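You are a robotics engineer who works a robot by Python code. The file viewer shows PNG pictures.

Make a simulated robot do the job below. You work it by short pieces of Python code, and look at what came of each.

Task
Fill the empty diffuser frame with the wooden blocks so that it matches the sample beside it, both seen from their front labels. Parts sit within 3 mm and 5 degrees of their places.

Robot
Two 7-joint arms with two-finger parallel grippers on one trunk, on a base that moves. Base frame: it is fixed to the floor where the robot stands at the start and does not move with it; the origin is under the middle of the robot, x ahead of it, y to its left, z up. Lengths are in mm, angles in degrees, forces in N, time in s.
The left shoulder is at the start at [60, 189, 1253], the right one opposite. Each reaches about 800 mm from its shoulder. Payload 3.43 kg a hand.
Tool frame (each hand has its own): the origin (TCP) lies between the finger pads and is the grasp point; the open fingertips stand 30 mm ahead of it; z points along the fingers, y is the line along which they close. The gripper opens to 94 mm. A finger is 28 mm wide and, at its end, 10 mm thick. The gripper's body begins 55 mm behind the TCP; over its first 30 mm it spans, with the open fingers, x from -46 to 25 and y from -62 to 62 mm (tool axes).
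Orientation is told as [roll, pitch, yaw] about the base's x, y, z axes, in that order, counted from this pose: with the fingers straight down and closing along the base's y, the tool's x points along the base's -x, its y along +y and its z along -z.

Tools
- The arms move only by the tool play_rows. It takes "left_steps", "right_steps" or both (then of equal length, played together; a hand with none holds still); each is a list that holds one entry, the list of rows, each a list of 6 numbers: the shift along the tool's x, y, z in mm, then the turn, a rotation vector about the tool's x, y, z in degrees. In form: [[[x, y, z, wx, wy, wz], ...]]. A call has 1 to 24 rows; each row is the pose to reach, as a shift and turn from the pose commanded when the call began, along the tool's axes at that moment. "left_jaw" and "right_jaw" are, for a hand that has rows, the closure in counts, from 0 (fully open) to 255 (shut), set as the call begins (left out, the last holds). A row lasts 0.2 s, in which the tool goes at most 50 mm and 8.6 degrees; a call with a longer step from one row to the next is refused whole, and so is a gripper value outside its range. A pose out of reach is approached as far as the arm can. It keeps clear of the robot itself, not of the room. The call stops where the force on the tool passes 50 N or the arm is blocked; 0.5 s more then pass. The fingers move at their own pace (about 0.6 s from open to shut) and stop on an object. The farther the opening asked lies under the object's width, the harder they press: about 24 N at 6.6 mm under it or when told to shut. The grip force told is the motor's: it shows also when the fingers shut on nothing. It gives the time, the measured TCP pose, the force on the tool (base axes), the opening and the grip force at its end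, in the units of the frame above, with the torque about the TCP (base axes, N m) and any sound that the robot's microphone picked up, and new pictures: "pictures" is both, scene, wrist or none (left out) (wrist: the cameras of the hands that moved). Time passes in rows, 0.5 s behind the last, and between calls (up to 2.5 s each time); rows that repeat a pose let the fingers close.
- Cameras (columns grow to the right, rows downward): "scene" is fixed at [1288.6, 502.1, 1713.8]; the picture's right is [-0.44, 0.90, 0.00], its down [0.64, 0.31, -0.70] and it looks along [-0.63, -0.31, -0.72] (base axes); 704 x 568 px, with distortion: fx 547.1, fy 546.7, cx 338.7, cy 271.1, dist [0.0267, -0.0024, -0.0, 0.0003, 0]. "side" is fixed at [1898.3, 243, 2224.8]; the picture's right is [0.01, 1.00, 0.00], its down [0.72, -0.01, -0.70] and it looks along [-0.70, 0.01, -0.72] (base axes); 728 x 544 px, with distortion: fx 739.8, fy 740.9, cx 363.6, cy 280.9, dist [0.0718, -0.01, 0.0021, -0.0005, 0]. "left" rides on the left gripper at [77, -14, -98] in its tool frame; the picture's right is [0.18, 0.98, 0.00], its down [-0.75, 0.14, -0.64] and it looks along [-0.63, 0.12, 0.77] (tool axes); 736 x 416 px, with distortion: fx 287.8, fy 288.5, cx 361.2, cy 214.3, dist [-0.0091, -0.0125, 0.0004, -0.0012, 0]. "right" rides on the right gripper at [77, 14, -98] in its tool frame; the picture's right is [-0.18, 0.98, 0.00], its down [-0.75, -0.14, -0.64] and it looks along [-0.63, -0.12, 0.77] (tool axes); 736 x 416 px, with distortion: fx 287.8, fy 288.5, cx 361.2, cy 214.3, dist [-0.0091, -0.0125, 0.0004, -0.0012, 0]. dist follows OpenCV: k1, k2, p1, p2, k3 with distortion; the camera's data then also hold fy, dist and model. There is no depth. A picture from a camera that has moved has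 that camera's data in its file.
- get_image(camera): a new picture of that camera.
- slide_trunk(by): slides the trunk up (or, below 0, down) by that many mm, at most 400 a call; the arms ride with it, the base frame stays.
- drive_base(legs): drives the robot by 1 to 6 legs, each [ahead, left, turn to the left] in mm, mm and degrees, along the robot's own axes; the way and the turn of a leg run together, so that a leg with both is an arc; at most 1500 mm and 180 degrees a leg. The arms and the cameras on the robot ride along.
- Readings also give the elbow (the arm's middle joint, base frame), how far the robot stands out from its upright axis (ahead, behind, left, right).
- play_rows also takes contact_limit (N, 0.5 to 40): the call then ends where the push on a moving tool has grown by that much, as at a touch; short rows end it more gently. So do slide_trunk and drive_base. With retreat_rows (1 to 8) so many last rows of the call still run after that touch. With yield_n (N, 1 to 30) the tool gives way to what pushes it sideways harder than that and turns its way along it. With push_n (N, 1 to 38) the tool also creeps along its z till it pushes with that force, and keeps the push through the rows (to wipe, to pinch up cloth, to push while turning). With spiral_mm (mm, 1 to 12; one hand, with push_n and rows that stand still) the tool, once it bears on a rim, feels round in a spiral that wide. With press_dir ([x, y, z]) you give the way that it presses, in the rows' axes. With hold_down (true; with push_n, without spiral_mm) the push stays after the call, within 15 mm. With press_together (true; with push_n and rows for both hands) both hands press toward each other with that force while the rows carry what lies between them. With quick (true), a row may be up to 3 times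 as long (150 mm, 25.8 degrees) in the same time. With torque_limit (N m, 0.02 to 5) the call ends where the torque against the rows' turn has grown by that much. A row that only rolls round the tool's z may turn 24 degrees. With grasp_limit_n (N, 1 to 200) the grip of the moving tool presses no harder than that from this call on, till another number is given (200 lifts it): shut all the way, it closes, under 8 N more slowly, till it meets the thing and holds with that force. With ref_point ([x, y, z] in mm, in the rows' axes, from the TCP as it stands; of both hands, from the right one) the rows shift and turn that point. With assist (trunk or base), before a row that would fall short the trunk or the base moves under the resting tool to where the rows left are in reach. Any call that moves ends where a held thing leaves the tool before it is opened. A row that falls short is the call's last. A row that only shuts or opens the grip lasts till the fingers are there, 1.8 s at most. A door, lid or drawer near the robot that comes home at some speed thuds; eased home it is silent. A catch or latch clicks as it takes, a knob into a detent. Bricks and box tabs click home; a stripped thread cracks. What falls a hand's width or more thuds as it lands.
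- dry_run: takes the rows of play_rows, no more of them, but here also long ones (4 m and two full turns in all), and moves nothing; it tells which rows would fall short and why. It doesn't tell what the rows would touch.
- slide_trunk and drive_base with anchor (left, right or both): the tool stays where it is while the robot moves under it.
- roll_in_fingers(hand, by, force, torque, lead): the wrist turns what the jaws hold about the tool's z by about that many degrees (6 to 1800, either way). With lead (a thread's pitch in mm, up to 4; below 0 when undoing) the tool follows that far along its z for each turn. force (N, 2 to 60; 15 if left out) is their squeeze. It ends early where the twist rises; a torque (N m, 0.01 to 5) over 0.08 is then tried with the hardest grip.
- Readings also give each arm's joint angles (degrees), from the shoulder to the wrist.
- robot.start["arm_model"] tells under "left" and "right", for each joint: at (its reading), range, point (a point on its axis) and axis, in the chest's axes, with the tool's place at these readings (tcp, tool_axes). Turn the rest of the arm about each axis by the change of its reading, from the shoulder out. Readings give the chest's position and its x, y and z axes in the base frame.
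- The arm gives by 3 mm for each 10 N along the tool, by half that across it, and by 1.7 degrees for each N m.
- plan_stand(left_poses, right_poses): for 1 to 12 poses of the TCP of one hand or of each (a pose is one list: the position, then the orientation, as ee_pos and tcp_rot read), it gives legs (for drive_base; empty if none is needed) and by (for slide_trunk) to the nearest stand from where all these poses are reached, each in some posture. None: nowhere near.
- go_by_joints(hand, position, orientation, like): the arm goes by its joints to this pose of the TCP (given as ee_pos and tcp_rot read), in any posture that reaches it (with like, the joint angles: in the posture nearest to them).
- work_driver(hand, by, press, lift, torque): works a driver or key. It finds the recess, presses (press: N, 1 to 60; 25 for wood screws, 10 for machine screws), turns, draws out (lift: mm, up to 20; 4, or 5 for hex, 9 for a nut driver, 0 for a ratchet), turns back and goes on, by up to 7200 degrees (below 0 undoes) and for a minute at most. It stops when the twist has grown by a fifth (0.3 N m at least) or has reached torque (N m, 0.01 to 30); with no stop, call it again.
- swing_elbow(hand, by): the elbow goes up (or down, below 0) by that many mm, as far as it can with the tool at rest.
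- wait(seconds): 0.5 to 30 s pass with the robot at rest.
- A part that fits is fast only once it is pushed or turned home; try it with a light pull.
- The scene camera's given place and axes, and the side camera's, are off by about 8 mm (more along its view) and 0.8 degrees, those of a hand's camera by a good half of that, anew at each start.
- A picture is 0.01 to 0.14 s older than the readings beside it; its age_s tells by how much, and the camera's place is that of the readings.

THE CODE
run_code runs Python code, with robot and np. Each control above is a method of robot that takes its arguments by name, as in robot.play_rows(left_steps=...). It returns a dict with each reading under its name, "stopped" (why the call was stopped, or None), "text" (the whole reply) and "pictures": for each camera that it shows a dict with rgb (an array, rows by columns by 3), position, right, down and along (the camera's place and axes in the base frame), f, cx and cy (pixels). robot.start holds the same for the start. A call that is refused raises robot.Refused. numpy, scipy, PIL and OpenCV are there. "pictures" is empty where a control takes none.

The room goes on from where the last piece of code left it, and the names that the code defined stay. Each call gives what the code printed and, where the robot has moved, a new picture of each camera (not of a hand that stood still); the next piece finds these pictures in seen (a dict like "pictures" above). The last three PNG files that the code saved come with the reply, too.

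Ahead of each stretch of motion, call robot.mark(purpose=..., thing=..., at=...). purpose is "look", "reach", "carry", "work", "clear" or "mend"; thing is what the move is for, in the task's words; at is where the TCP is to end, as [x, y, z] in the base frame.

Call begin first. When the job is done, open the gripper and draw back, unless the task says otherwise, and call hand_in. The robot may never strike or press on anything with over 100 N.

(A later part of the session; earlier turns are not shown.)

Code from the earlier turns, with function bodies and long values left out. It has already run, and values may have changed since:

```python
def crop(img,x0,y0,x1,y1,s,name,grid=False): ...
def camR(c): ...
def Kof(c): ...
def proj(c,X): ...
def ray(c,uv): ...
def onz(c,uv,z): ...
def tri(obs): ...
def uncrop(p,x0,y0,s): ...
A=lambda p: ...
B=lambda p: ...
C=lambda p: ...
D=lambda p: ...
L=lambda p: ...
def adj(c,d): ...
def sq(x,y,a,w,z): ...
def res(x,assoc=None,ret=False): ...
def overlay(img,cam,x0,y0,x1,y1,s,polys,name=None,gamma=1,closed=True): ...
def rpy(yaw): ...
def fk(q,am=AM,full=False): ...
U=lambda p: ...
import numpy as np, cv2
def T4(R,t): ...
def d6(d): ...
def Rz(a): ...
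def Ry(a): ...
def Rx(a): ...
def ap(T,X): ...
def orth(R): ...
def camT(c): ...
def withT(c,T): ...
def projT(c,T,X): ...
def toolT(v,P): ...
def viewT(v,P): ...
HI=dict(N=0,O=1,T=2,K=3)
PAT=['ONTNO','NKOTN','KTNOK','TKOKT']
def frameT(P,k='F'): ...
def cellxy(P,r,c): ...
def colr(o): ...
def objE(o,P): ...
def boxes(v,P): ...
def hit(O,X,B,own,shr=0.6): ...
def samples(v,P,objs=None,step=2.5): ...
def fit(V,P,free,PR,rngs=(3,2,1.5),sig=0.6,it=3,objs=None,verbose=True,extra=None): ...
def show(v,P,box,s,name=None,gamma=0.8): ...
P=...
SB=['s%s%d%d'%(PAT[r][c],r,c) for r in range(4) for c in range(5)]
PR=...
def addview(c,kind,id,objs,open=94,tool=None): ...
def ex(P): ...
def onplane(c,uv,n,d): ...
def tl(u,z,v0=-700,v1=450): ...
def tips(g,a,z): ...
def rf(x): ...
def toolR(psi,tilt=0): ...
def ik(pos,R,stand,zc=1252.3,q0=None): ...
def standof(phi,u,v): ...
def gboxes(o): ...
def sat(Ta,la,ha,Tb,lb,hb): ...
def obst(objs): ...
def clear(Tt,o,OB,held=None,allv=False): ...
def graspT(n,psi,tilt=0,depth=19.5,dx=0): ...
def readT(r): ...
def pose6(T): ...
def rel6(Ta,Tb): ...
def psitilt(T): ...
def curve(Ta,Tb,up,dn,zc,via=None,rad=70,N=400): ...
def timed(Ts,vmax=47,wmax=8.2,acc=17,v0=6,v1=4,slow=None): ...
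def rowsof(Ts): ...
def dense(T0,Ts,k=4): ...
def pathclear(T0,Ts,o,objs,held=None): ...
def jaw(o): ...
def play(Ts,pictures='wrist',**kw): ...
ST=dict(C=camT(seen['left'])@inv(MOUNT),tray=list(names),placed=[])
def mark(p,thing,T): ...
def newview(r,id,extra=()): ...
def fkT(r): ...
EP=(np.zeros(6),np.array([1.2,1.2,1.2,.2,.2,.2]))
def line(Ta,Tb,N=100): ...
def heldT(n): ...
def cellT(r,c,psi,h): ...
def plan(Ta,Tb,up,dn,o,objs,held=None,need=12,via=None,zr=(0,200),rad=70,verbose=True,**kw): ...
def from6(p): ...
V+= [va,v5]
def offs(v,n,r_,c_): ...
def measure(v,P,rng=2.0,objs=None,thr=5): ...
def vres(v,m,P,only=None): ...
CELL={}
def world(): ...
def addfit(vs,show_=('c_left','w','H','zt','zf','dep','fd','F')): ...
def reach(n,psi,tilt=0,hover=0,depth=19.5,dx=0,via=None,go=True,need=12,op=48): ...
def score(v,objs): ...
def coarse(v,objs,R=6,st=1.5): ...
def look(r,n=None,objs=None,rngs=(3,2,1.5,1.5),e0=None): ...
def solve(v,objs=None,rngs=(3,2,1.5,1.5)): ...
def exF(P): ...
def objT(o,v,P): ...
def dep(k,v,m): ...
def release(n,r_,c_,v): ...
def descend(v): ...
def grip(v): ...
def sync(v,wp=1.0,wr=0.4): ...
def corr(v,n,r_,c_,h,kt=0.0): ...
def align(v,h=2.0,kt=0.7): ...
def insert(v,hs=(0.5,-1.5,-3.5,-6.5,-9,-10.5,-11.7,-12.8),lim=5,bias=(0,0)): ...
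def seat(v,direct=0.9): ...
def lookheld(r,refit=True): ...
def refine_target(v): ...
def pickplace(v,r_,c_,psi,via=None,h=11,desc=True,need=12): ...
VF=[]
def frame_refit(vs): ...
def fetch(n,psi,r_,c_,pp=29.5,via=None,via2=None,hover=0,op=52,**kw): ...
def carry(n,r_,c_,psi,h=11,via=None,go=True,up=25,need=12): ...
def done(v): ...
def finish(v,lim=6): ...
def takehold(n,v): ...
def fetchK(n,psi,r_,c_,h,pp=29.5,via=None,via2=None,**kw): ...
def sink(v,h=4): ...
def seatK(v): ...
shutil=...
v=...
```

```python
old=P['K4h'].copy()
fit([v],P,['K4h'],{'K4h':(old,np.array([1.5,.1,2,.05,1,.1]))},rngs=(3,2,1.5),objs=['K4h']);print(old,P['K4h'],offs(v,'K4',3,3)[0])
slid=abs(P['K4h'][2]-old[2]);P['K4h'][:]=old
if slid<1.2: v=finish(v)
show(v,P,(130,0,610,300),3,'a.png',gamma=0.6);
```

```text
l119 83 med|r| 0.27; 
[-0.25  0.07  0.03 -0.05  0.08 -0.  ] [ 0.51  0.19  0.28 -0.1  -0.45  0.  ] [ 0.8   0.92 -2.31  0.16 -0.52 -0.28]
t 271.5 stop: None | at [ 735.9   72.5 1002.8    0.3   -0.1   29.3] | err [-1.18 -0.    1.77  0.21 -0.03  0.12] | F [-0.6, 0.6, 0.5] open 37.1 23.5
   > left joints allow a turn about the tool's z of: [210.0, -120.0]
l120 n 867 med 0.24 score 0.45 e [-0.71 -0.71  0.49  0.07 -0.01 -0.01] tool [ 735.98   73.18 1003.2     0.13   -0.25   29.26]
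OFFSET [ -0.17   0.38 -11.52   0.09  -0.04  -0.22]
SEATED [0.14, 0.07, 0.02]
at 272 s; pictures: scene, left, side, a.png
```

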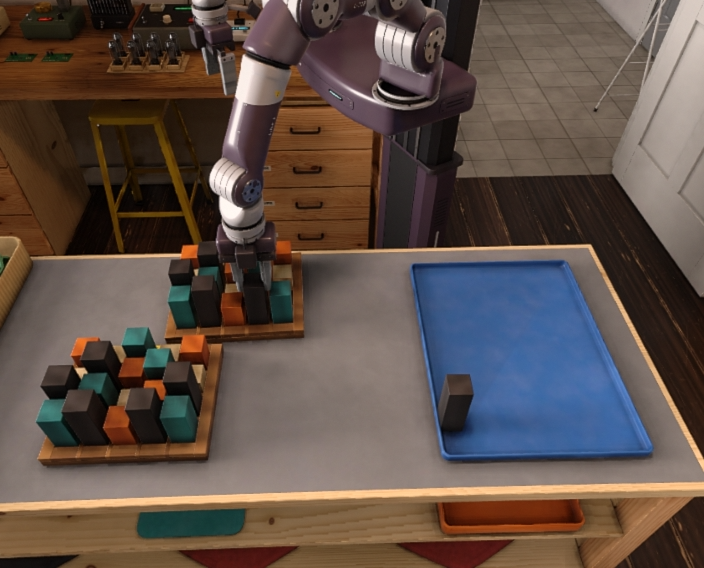

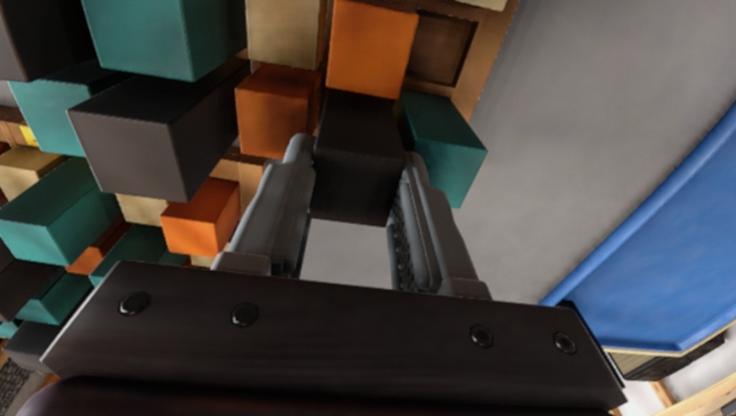

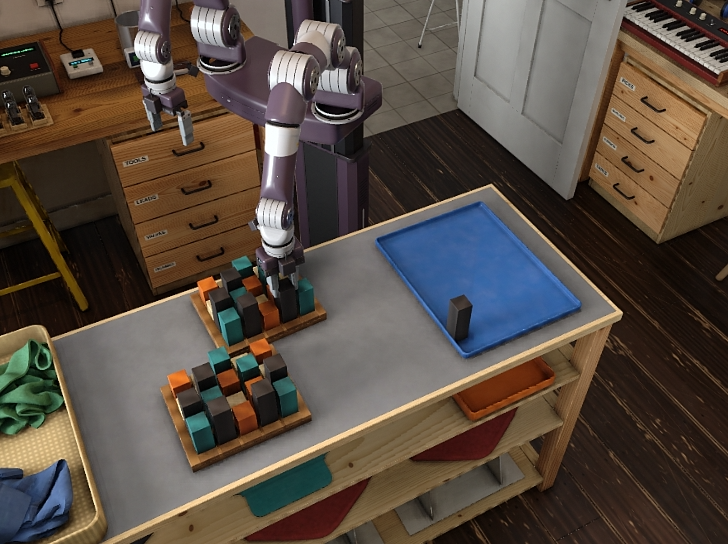

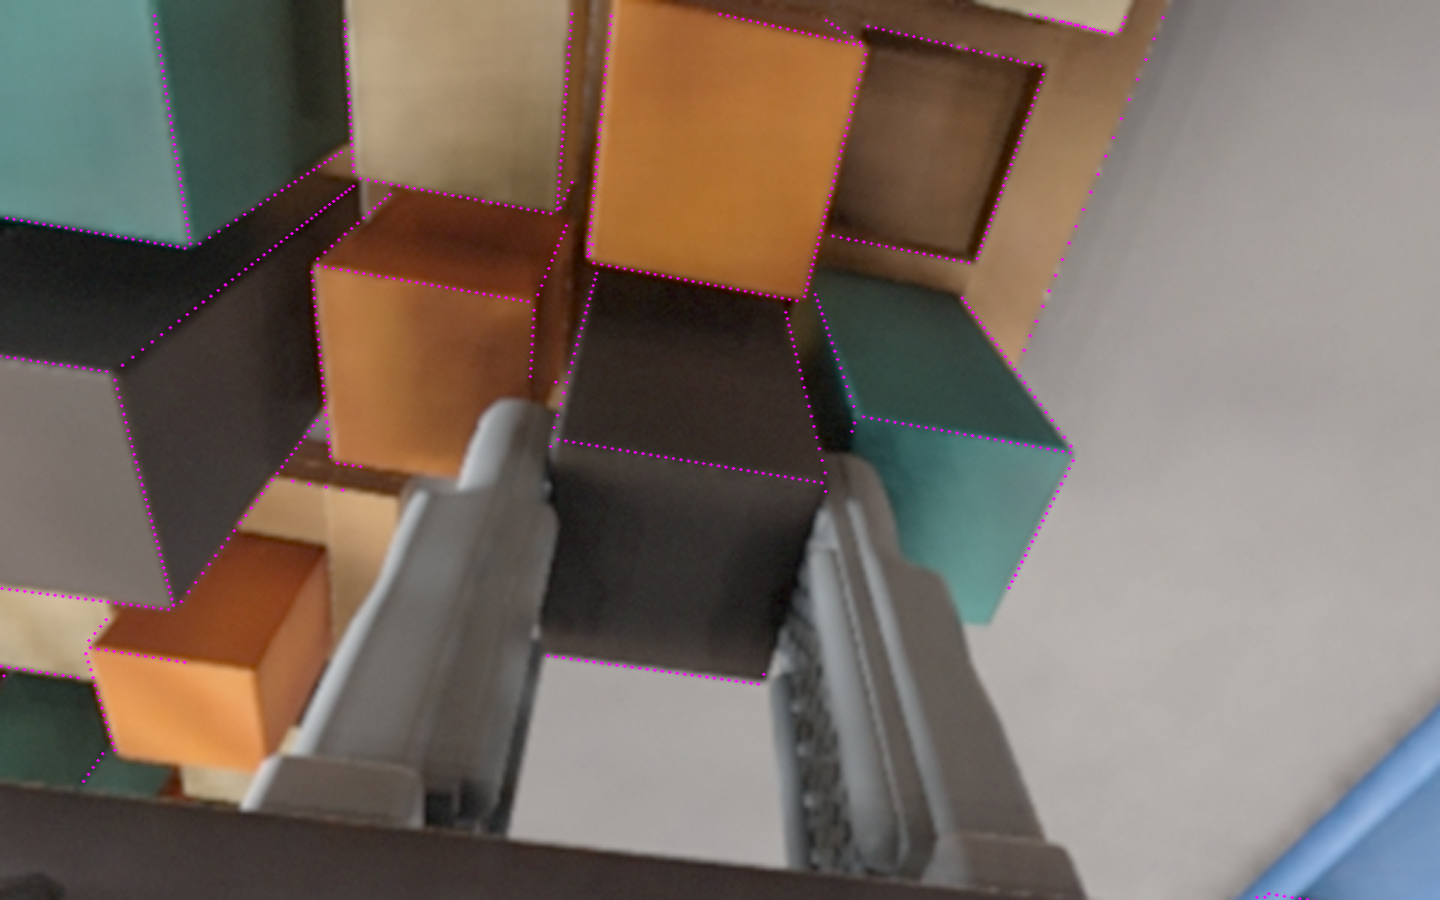

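```python
v=done(v)
v=fetchK('K5',26,2,4,13)
if v and ST['cell'][0]=='K5' and ST['r']['stopped'] is None and v['q']<0.45 and np.abs(offs(v,*ST['cell'])[0][:2]).max()<4:
    shutil.copy('a.png','c.png');v=seatK(v)
```

```text
t 272.1 stop: None | at [ 736.8   72.7 1002.5    0.4   -0.1   29.3] | err [-0.26 -0.82 -0.55  0.37  0.1   0.18] | F [-0.3, 0.7, -0.4] open 48.3 0.0
   > left joints allow a turn about the tool's z of: [210.0, -120.0]
l121 n 1200 med 0.29 score 0.42 e [-0.77 -0.39  0.71  0.09 -0.01  0.08] tool [ 736.58   72.39 1001.93    0.28   -0.12   29.24]
placed K4 (3, 3) [-0.61 -0.21 -0.21]
l84 831 med|r| 0.24; l90 778 med|r| 0.26; l96 1408 med|r| 0.27; l102 1115 med|r| 0.23; l108 1147 med|r| 0.24; l114 800 med|r| 0.29; l121 1006 med|r| 0.22; 
grasp room []
plan up 28 down 32 rows 14 ends 4.7 5.3
t 275.5 stop: None | at [782.8 476.  990.7  -0.1  -0.2  24.9] | err [ 0.83  0.88 -0.43 -0.07 -0.14  0.05] | F [0.6, 0.6, -0.1] open 52.5 0.1
   > left joints allow a turn about the tool's z of: [160.0, -180.0]
l122 n 201 med 0.18 score 0.55 e [ 1.49  0.6  -1.13 -0.06 -0.22  0.2 ] tool [781.76 475.8  992.31  -0.01  -0.36  24.87]
off aim [ 0.37  1.05 -0.7   0.01 -0.36  0.14]
target moved [0.01 0.01 0.08]
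[ 0.39  1.05 -0.7   0.01 -0.38  0.22]
t 276.7 stop: None | at [782.2 474.9 993.    0.   -0.2  24.9] | err [ 0.36  1.05 -0.11  0.06 -0.29 -0.07] | F [0.0, 0.8, 0.7] open 37.4 24.2
   > left joints allow a turn about the tool's z of: [160.0, -180.0]
moved in grip [-0.  0.  0. -0. -0. -0.]
held K5 [-0.44  0.02  0.01 -0.03 -0.16  0.01] bottom in tool [  0.9   -0.34 126.91]
room when seated [(np.float64(10.028349177608593), 'K4p', 'fin'), (np.float64(11.607530552435207), 'T4p', 'tip')] tilt 0.2
plan up 25 down 70 rows 15 ends 12 7.8
t 280.1 stop: None | at [ 676.1   92.  1026.9   -0.1    0.    29.7] | err [ 0.88  0.14  0.31 -0.14  0.04  0.2 ] | F [0.6, 0.4, -0.7] open 37.4 23.8
   > left joints allow a turn about the tool's z of: [210.0, -120.0]
l124 n 850 med 0.29 score 0.47 e [ 0.59 -0.05  1.23  0.05 -0.1  -0.09] tool [ 675.66   91.38 1025.97   -0.19   -0.28   29.75]
in hand [-0.44  0.02  0.01 -0.03 -0.16  0.01] -> [-0.71 -0.02  0.05 -0.01 -0.03  0.01]
OFFSET [ 0.12 -0.82 12.13 -0.2   0.07  0.3 ]
t 282.3 stop: None | at [ 675.8   91.8 1003.5   -0.2   -0.    29.3] | err [ 0.47 -0.08  1.47 -0.09  0.1   0.02] | F [0.1, 0.0, -0.3] open 37.4 24.6
   > left joints allow a turn about the tool's z of: [210.0, -120.0]
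l125 n 863 med 0.28 score 0.44 e [-0.79 -0.07  0.95  0.11 -0.1   0.03] tool [ 675.89   92.53 1002.49   -0.19   -0.21   29.22]
OFFSET [  0.74   0.07 -11.36  -0.2    0.14  -0.24]
SEATED [0.0, 0.01, -0.03]
at 282 s; pictures: scene, left, side, b.png, c.png, a.png
```

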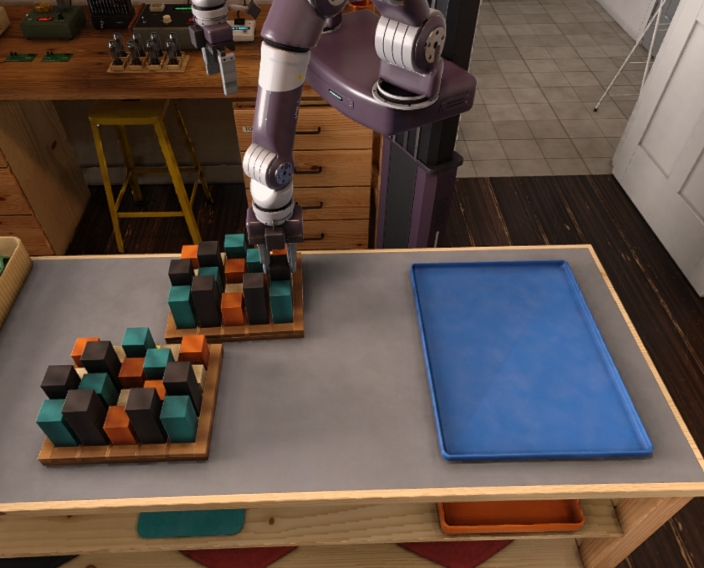

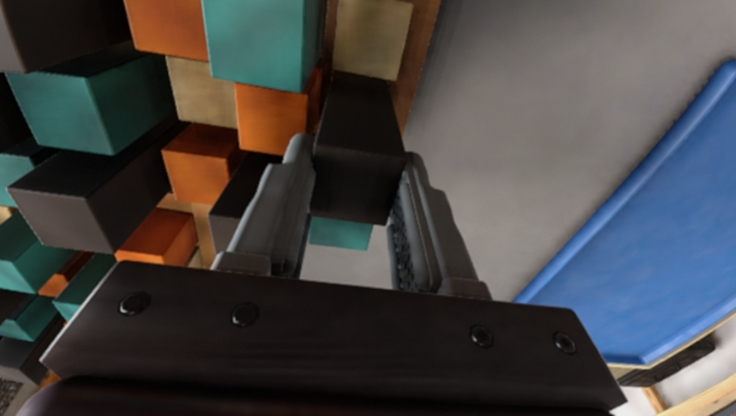

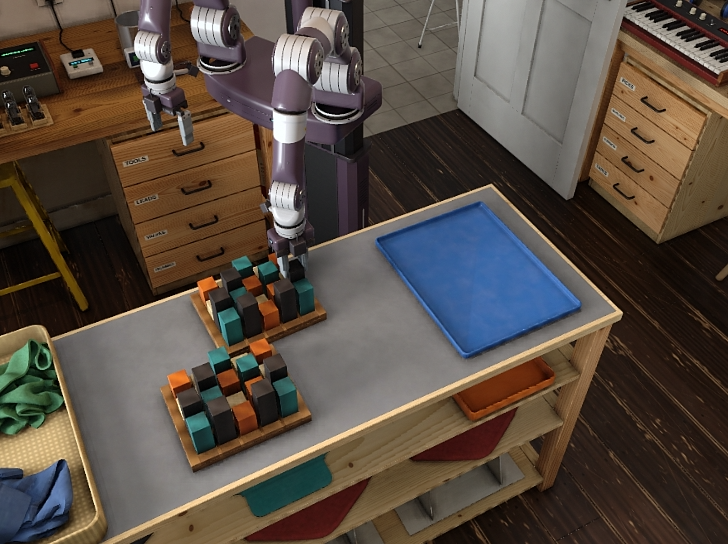

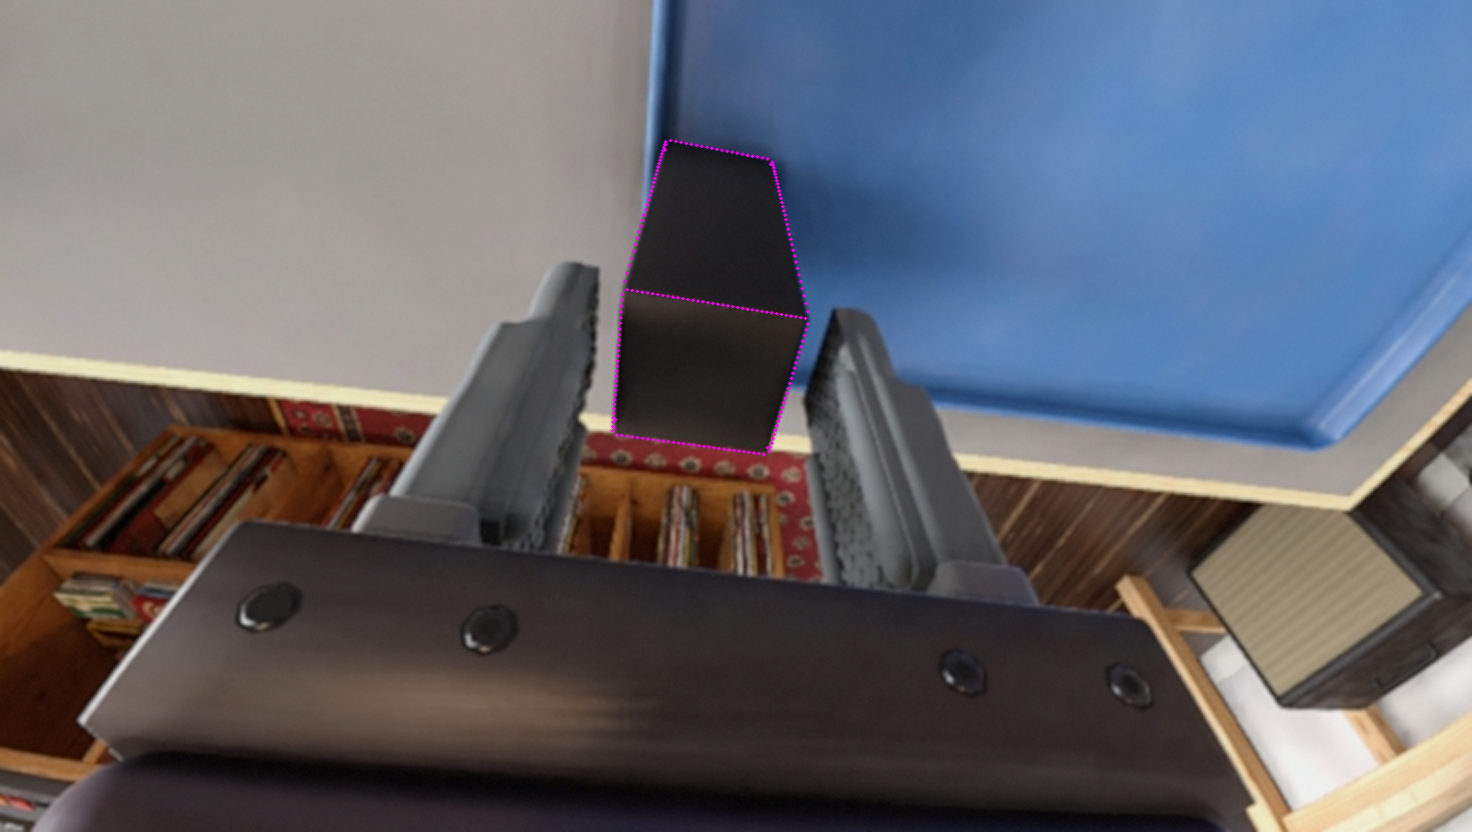

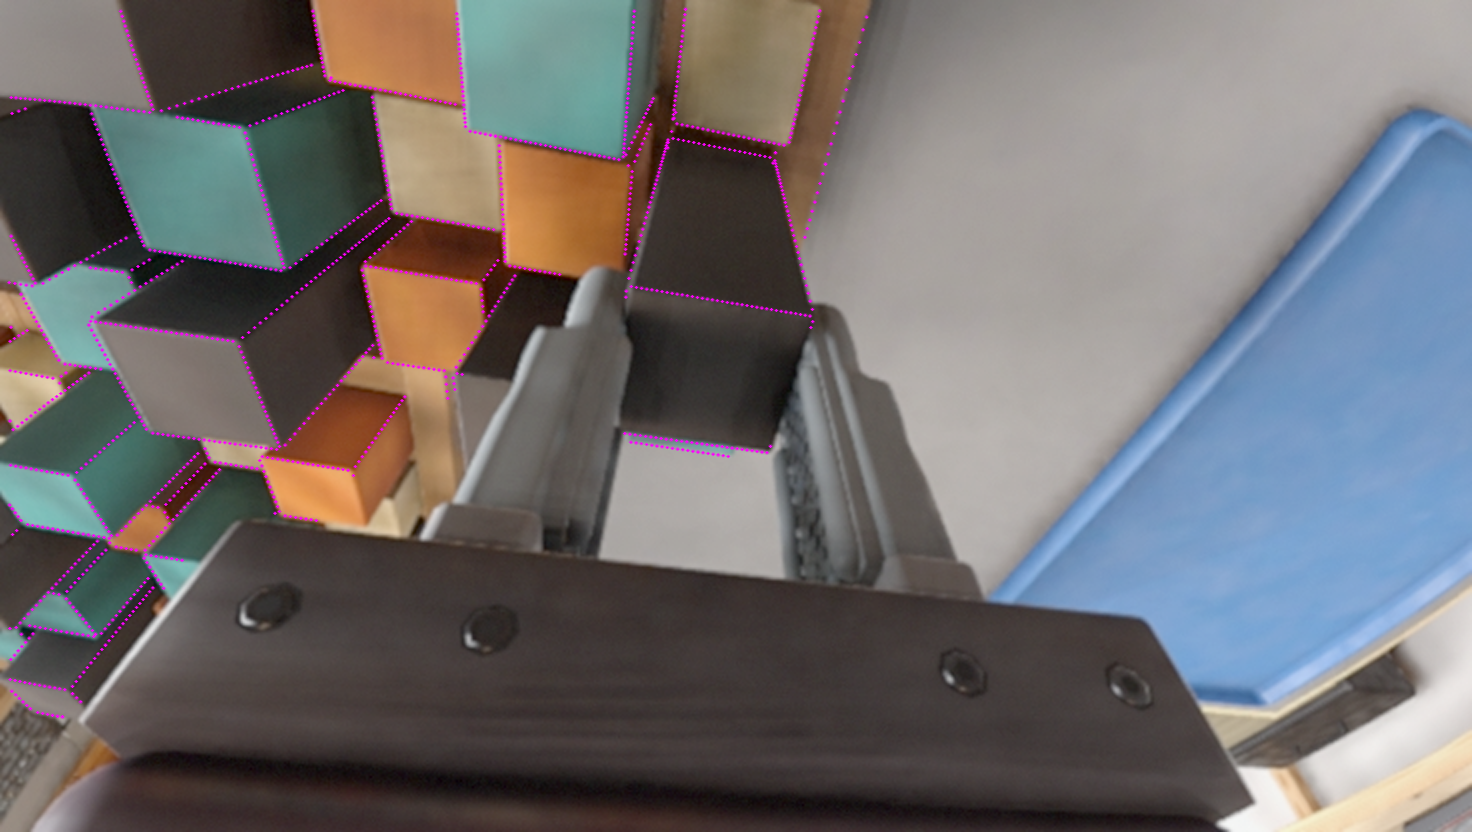

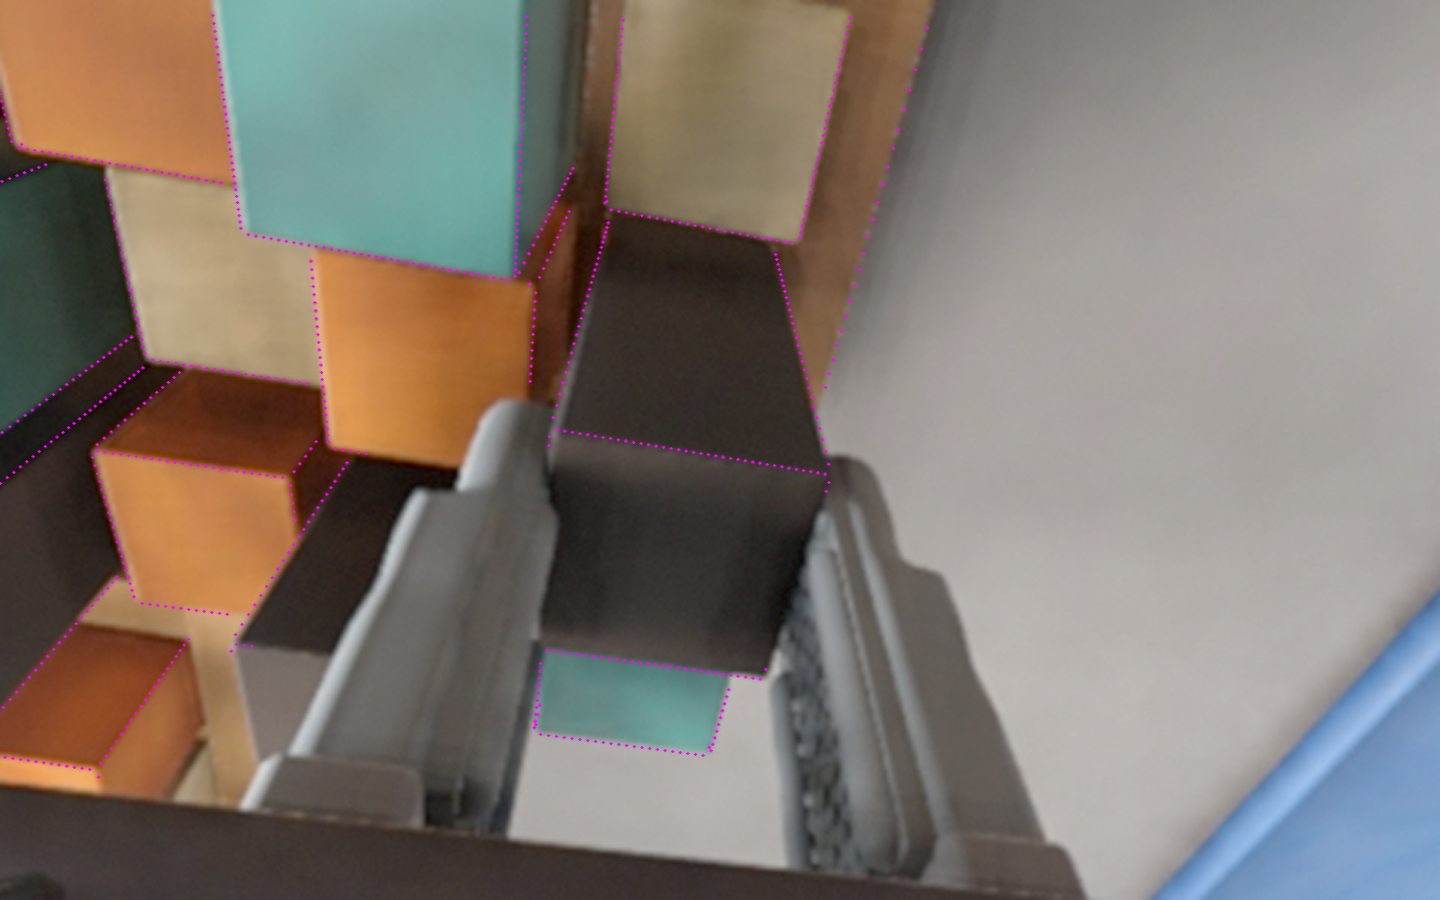

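```python
room=min(clear(ST['C'],o,obst(ST['placed']+SB))[0] for o in (48,60,75,94));print(room)
assert room>6
End=from6([590,250,1150,0,0,-20])
mark('clear','wooden block',End)
r=play([ST['C']],left_jaw=0)
P['K5p']=np.zeros(3);ST['placed'].append('K5p');CELL['K5']=(2,4);PR['K5p']=(np.zeros(3),np.array([.6,.6,.8]))
vr=look(r);sync(vr)
Ts=timed(curve(ST['C'],End,45,0.01,(1140,1150)))
print(len(Ts),min(pathclear(ST['C'],Ts,94,world())))
t=robot.dry_run(left_steps=[rowsof(Ts)])['text'];print(t)
if t=='every row is in reach':
    r=play(Ts);vl=look(r)
```

```text
9.150803253030134
t 283.1 stop: None | at [ 676.3   92.4 1002.2    0.1    0.1   29.1] | err [ 0.27 -0.09 -1.68  0.07  0.3  -0.01] | F [-0.7, 0.1, 0.5] open 93.9 0.1
   > left joints allow a turn about the tool's z of: [210.0, -120.0]
l126 n 916 med 0.34 score 0.41 e [ 0.38  0.03 -1.07 -0.02 -0.28 -0.07] tool [ 675.82   92.28 1001.88    0.09   -0.19   29.28]
10 (np.float64(10.847069712627764), 'K4p', 'tip')
every row is in reach
t 285.6 stop: None | at [ 588.2  250.  1150.3   -0.2   -0.4  -20.1] | err [-1.56 -1.6   0.14 -0.21 -0.51  0.06] | F [-0.3, 0.0, 0.5] open 93.9 0.1
   > left joints allow a turn about the tool's z of: [140.0, -200.0]
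l127 n 481 med 0.23 score 0.49 e [ 0.1   1.15 -0.33 -0.01  0.02  0.12] tool [ 588.73  249.52 1150.47   -0.19   -0.49  -20.06]
at 286 s; pictures: scene, left, side
```

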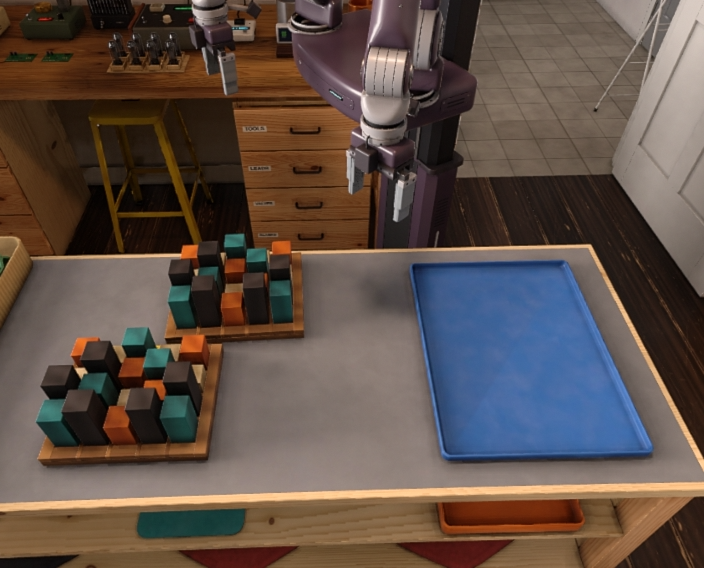

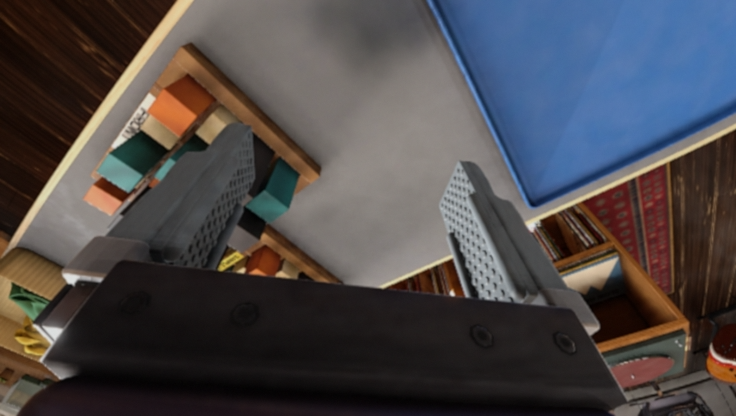

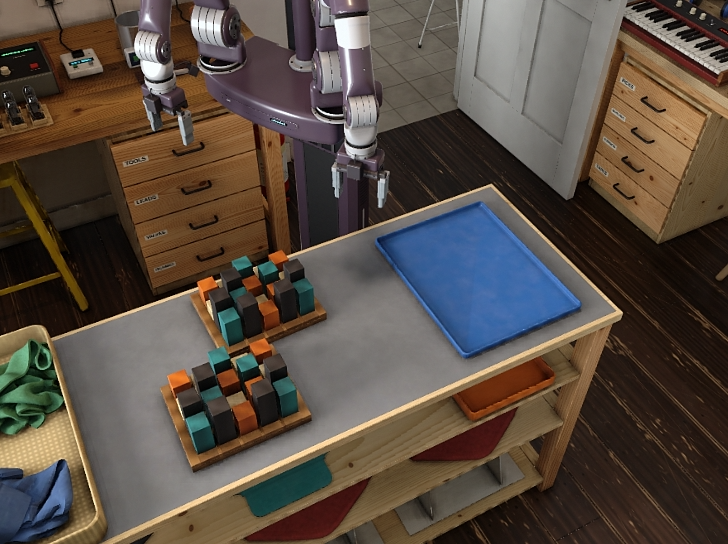

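```python
vs=addview(seen['scene'],'scene','scF',world());vd=addview(seen['side'],'side','sdF',world())
import copy
def shift(views,key,objs):
    Q=copy.deepcopy(P);fit(views,Q,[key],{},rngs=(2,1.5),objs=objs,verbose=False);return Q[key]
print('sample start/end',shift(V[:2],'S',['S']+SB),shift([vs,vd],'S',['S']+SB))
print('frame start/end',shift(V[:2],'F',['F']),shift([vs,vd],'F',['F']+ST['placed']))
# free height for each placed block
_objT1=objT
def objT(o,v,P):
    T=_objT1(o,v,P)
    if o[-1]=='p' and len(P[o])>3: T=T.copy();T[2,3]+=P[o][3]
    return T
Q=copy.deepcopy(P);views=[vs,vd,vl,vr]+VF
for o in ST['placed']: Q[o]=np.r_[Q[o],0.]
ks=['e_'+w['id'] for w in views if w['kind']=='left']
sd_=fit(views,Q,ST['placed']+ks,{**{o:(np.zeros(4),np.array([3,3,3,3.])) for o in ST['placed']},**{k:EP for k in ks}},rngs=(2.5,1.5,1.5),objs=['F','S']+SB+ST['placed'])
grid=[['.']*5 for _ in range(4)]
for o in sorted(ST['placed'],key=lambda o:CELL[o[:-1]]):
    r_,c_=CELL[o[:-1]];grid[r_][c_]=o[0];print((r_,c_),o[0],'dx dy yaw dz',Q[o],'sd',sd_[o])
print([''.join(g) for g in grid],PAT)
# seen colours of the visible top faces
for pre,lst in(('sample',SB),('built',sorted(ST['placed'],key=lambda o:CELL[o[:-1]]))):
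    out=''
    for o in lst:
        g=np.linspace(-14,14,9);X=ap(objT(o,vs,P),[[a,b,P['H'][HI[colr(o)]]] for a in g for b in g]);cols=[]
        for w in [vs,vd]+([vr]+VF if pre=='built' else []):
            if o not in w['objs']: continue
            Tc=viewT(w,P);q=projT(w['cam'],Tc,X);ok=~hit(Tc[:3,3],X,boxes(w,P),np.array([o]*len(X)))&(q[:,0]>2)&(q[:,0]<700)&(q[:,1]>2)&(q[:,1]<(255 if w['kind']=='left' else 540))
            cols+=[w['img'][int(round(b)),int(round(a))] for a,b in q[ok]]
            if len(cols)>25: break
        if not cols: out+='?';continue
        R_,G_,B_=np.median(cols,0);out+='T' if G_>R_*1.3 else 'O' if R_>G_*1.5 else 'N' if R_>B_*1.3 else 'K'
    print(pre,[out[i:i+5] for i in range(0,20,5)])
show(vs,P,(20,220,320,480),4,'a.png');crop(seen['side']['rgb'],145,235,345,480,5,'b.png');
```

```text
sample start/end [978.35 -23.12  27.01] [978.3  -23.15  27.  ]
frame start/end [700.24  -0.19  29.43] [699.92   0.04  29.43]
scF 1395 med|r| 0.23; sdF 1132 med|r| 0.18; l127 483 med|r| 0.20; l126 916 med|r| 0.21; l84 898 med|r| 0.26; l90 779 med|r| 0.27; l96 1596 med|r| 0.25; l102 1610 med|r| 0.24; l108 1209 med|r| 0.24; l114 793 med|r| 0.26; l121 1302 med|r| 0.25; 
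(0, 0) O dx dy yaw dz [-0.84  0.43  0.36  0.07] sd [0.07 0.07 0.14 0.13]
(0, 1) N dx dy yaw dz [-0.08 -0.25 -0.06 -0.01] sd [0.05 0.05 0.13 0.1 ]
(0, 2) T dx dy yaw dz [-0.08 -0.16 -0.05  0.15] sd [0.04 0.05 0.06 0.06]
(0, 3) N dx dy yaw dz [-0.53  0.48 -0.09  0.07] sd [0.06 0.06 0.16 0.09]
(0, 4) O dx dy yaw dz [ 0.27  0.7   0.38 -0.15] sd [0.1  0.08 0.16 0.14]
(1, 0) N dx dy yaw dz [-0.56  0.16 -0.2   0.13] sd [0.08 0.05 0.16 0.13]
(1, 1) K dx dy yaw dz [-0.49  0.55  0.75 -0.06] sd [0.08 0.07 0.18 0.09]
(1, 2) O dx dy yaw dz [ 0.23  0.64 -0.28  0.16] sd [0.05 0.05 0.13 0.07]
(1, 3) T dx dy yaw dz [-0.57 -0.23 -0.14  0.14] sd [0.04 0.06 0.09 0.06]
(1, 4) N dx dy yaw dz [-0.34  0.5   0.22 -0.06] sd [0.06 0.07 0.15 0.1 ]
(2, 0) K dx dy yaw dz [-0.14 -0.04  0.11 -0.74] sd [0.07 0.06 0.1  0.1 ]
(2, 1) T dx dy yaw dz [-0.44  0.48 -0.41  0.23] sd [0.04 0.05 0.1  0.07]
(2, 2) N dx dy yaw dz [-0.64 -0.14  0.22  0.22] sd [0.06 0.05 0.17 0.09]
(2, 3) O dx dy yaw dz [-0.54 -0.42 -0.19  0.37] sd [0.05 0.06 0.11 0.09]
(2, 4) K dx dy yaw dz [ 0.39  0.28  0.38 -0.38] sd [0.11 0.08 0.17 0.15]
(3, 0) T dx dy yaw dz [-0.22  0.05  0.24  0.07] sd [0.1  0.07 0.2  0.1 ]
(3, 1) K dx dy yaw dz [-0.65  0.32  0.16  0.12] sd [0.07 0.05 0.13 0.07]
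(3, 2) O dx dy yaw dz [-0.39 -0.47  0.25 -0.06] sd [0.07 0.06 0.22 0.11]
(3, 3) K dx dy yaw dz [-0.48 -0.4  -0.6  -0.28] sd [0.13 0.06 0.16 0.15]
(3, 4) T dx dy yaw dz [-0.43 -0.29 -0.51  0.02] sd [0.06 0.07 0.14 0.08]
['ONTNO', 'NKOTN', 'KTNOK', 'TKOKT'] ['ONTNO', 'NKOTN', 'KTNOK', 'TKOKT']
sample ['ONTNO', 'NNOTN', 'NTNON', 'TNONT']
built ['ONTNO', 'KNOTN', 'NTNON', 'TNONT']
at 286 s; pictures: a.png, b.png
```

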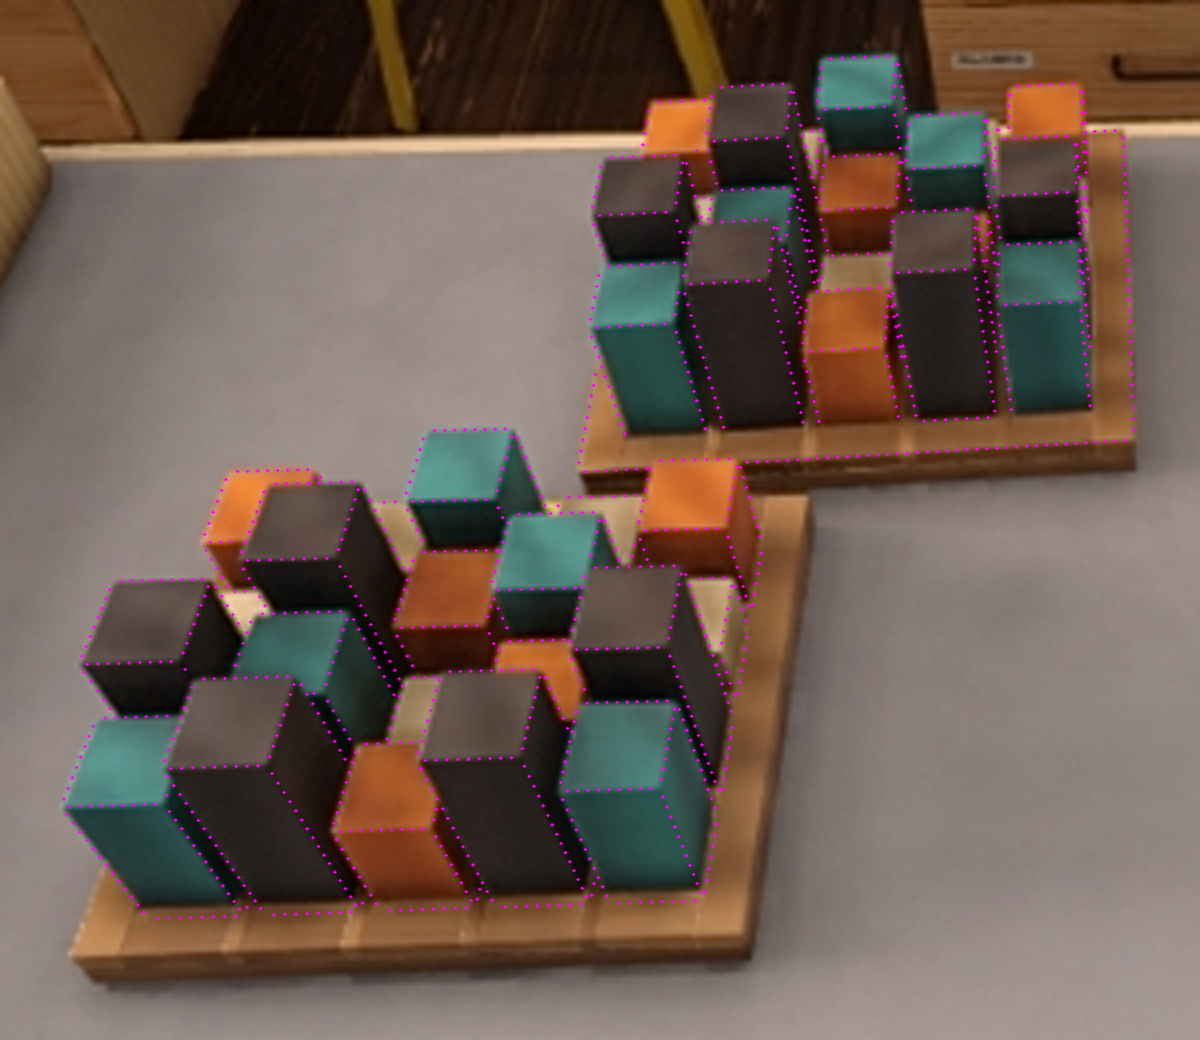

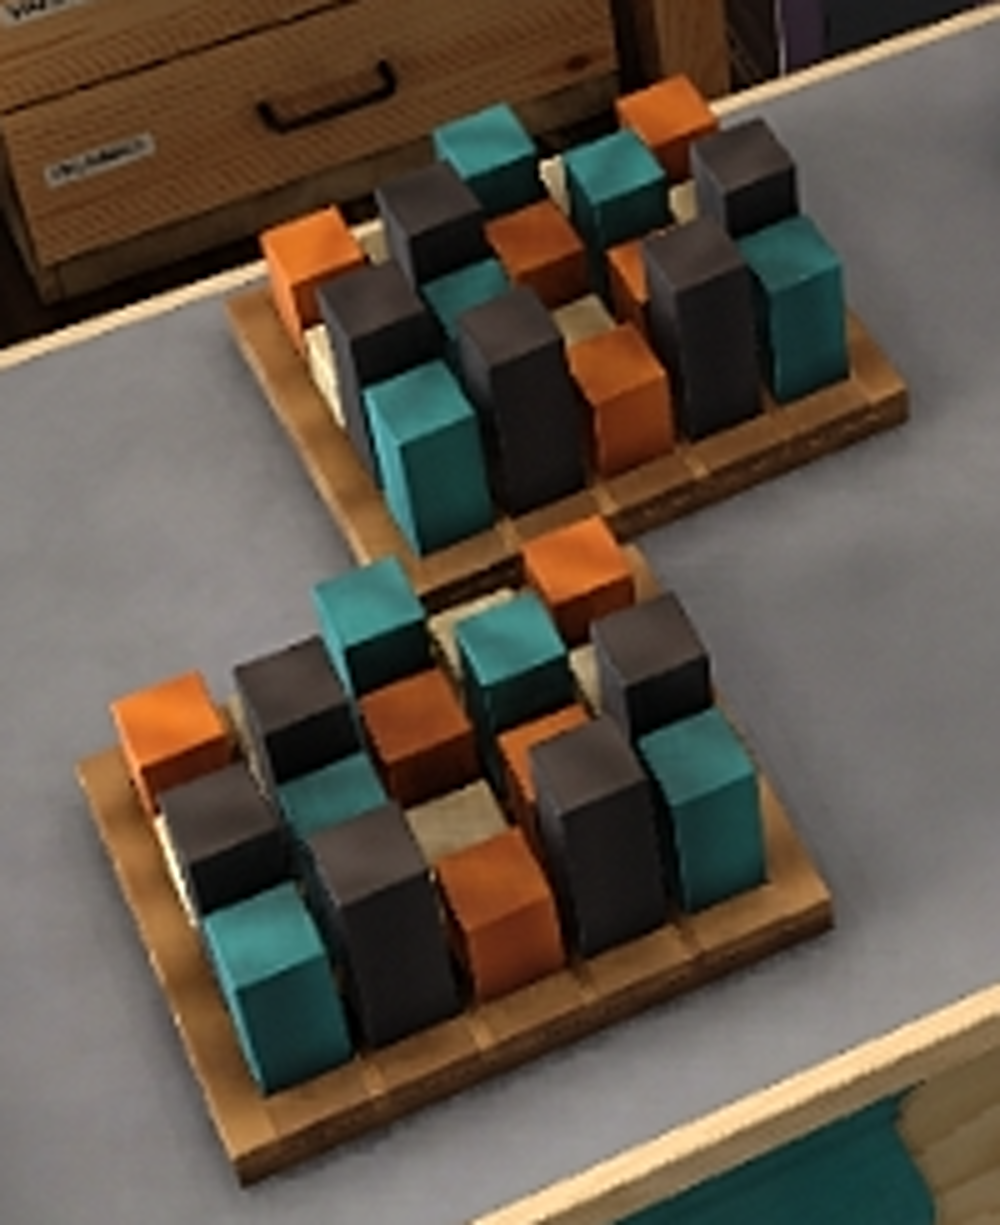

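Request:
hand_in()

```text
Handed in.
```

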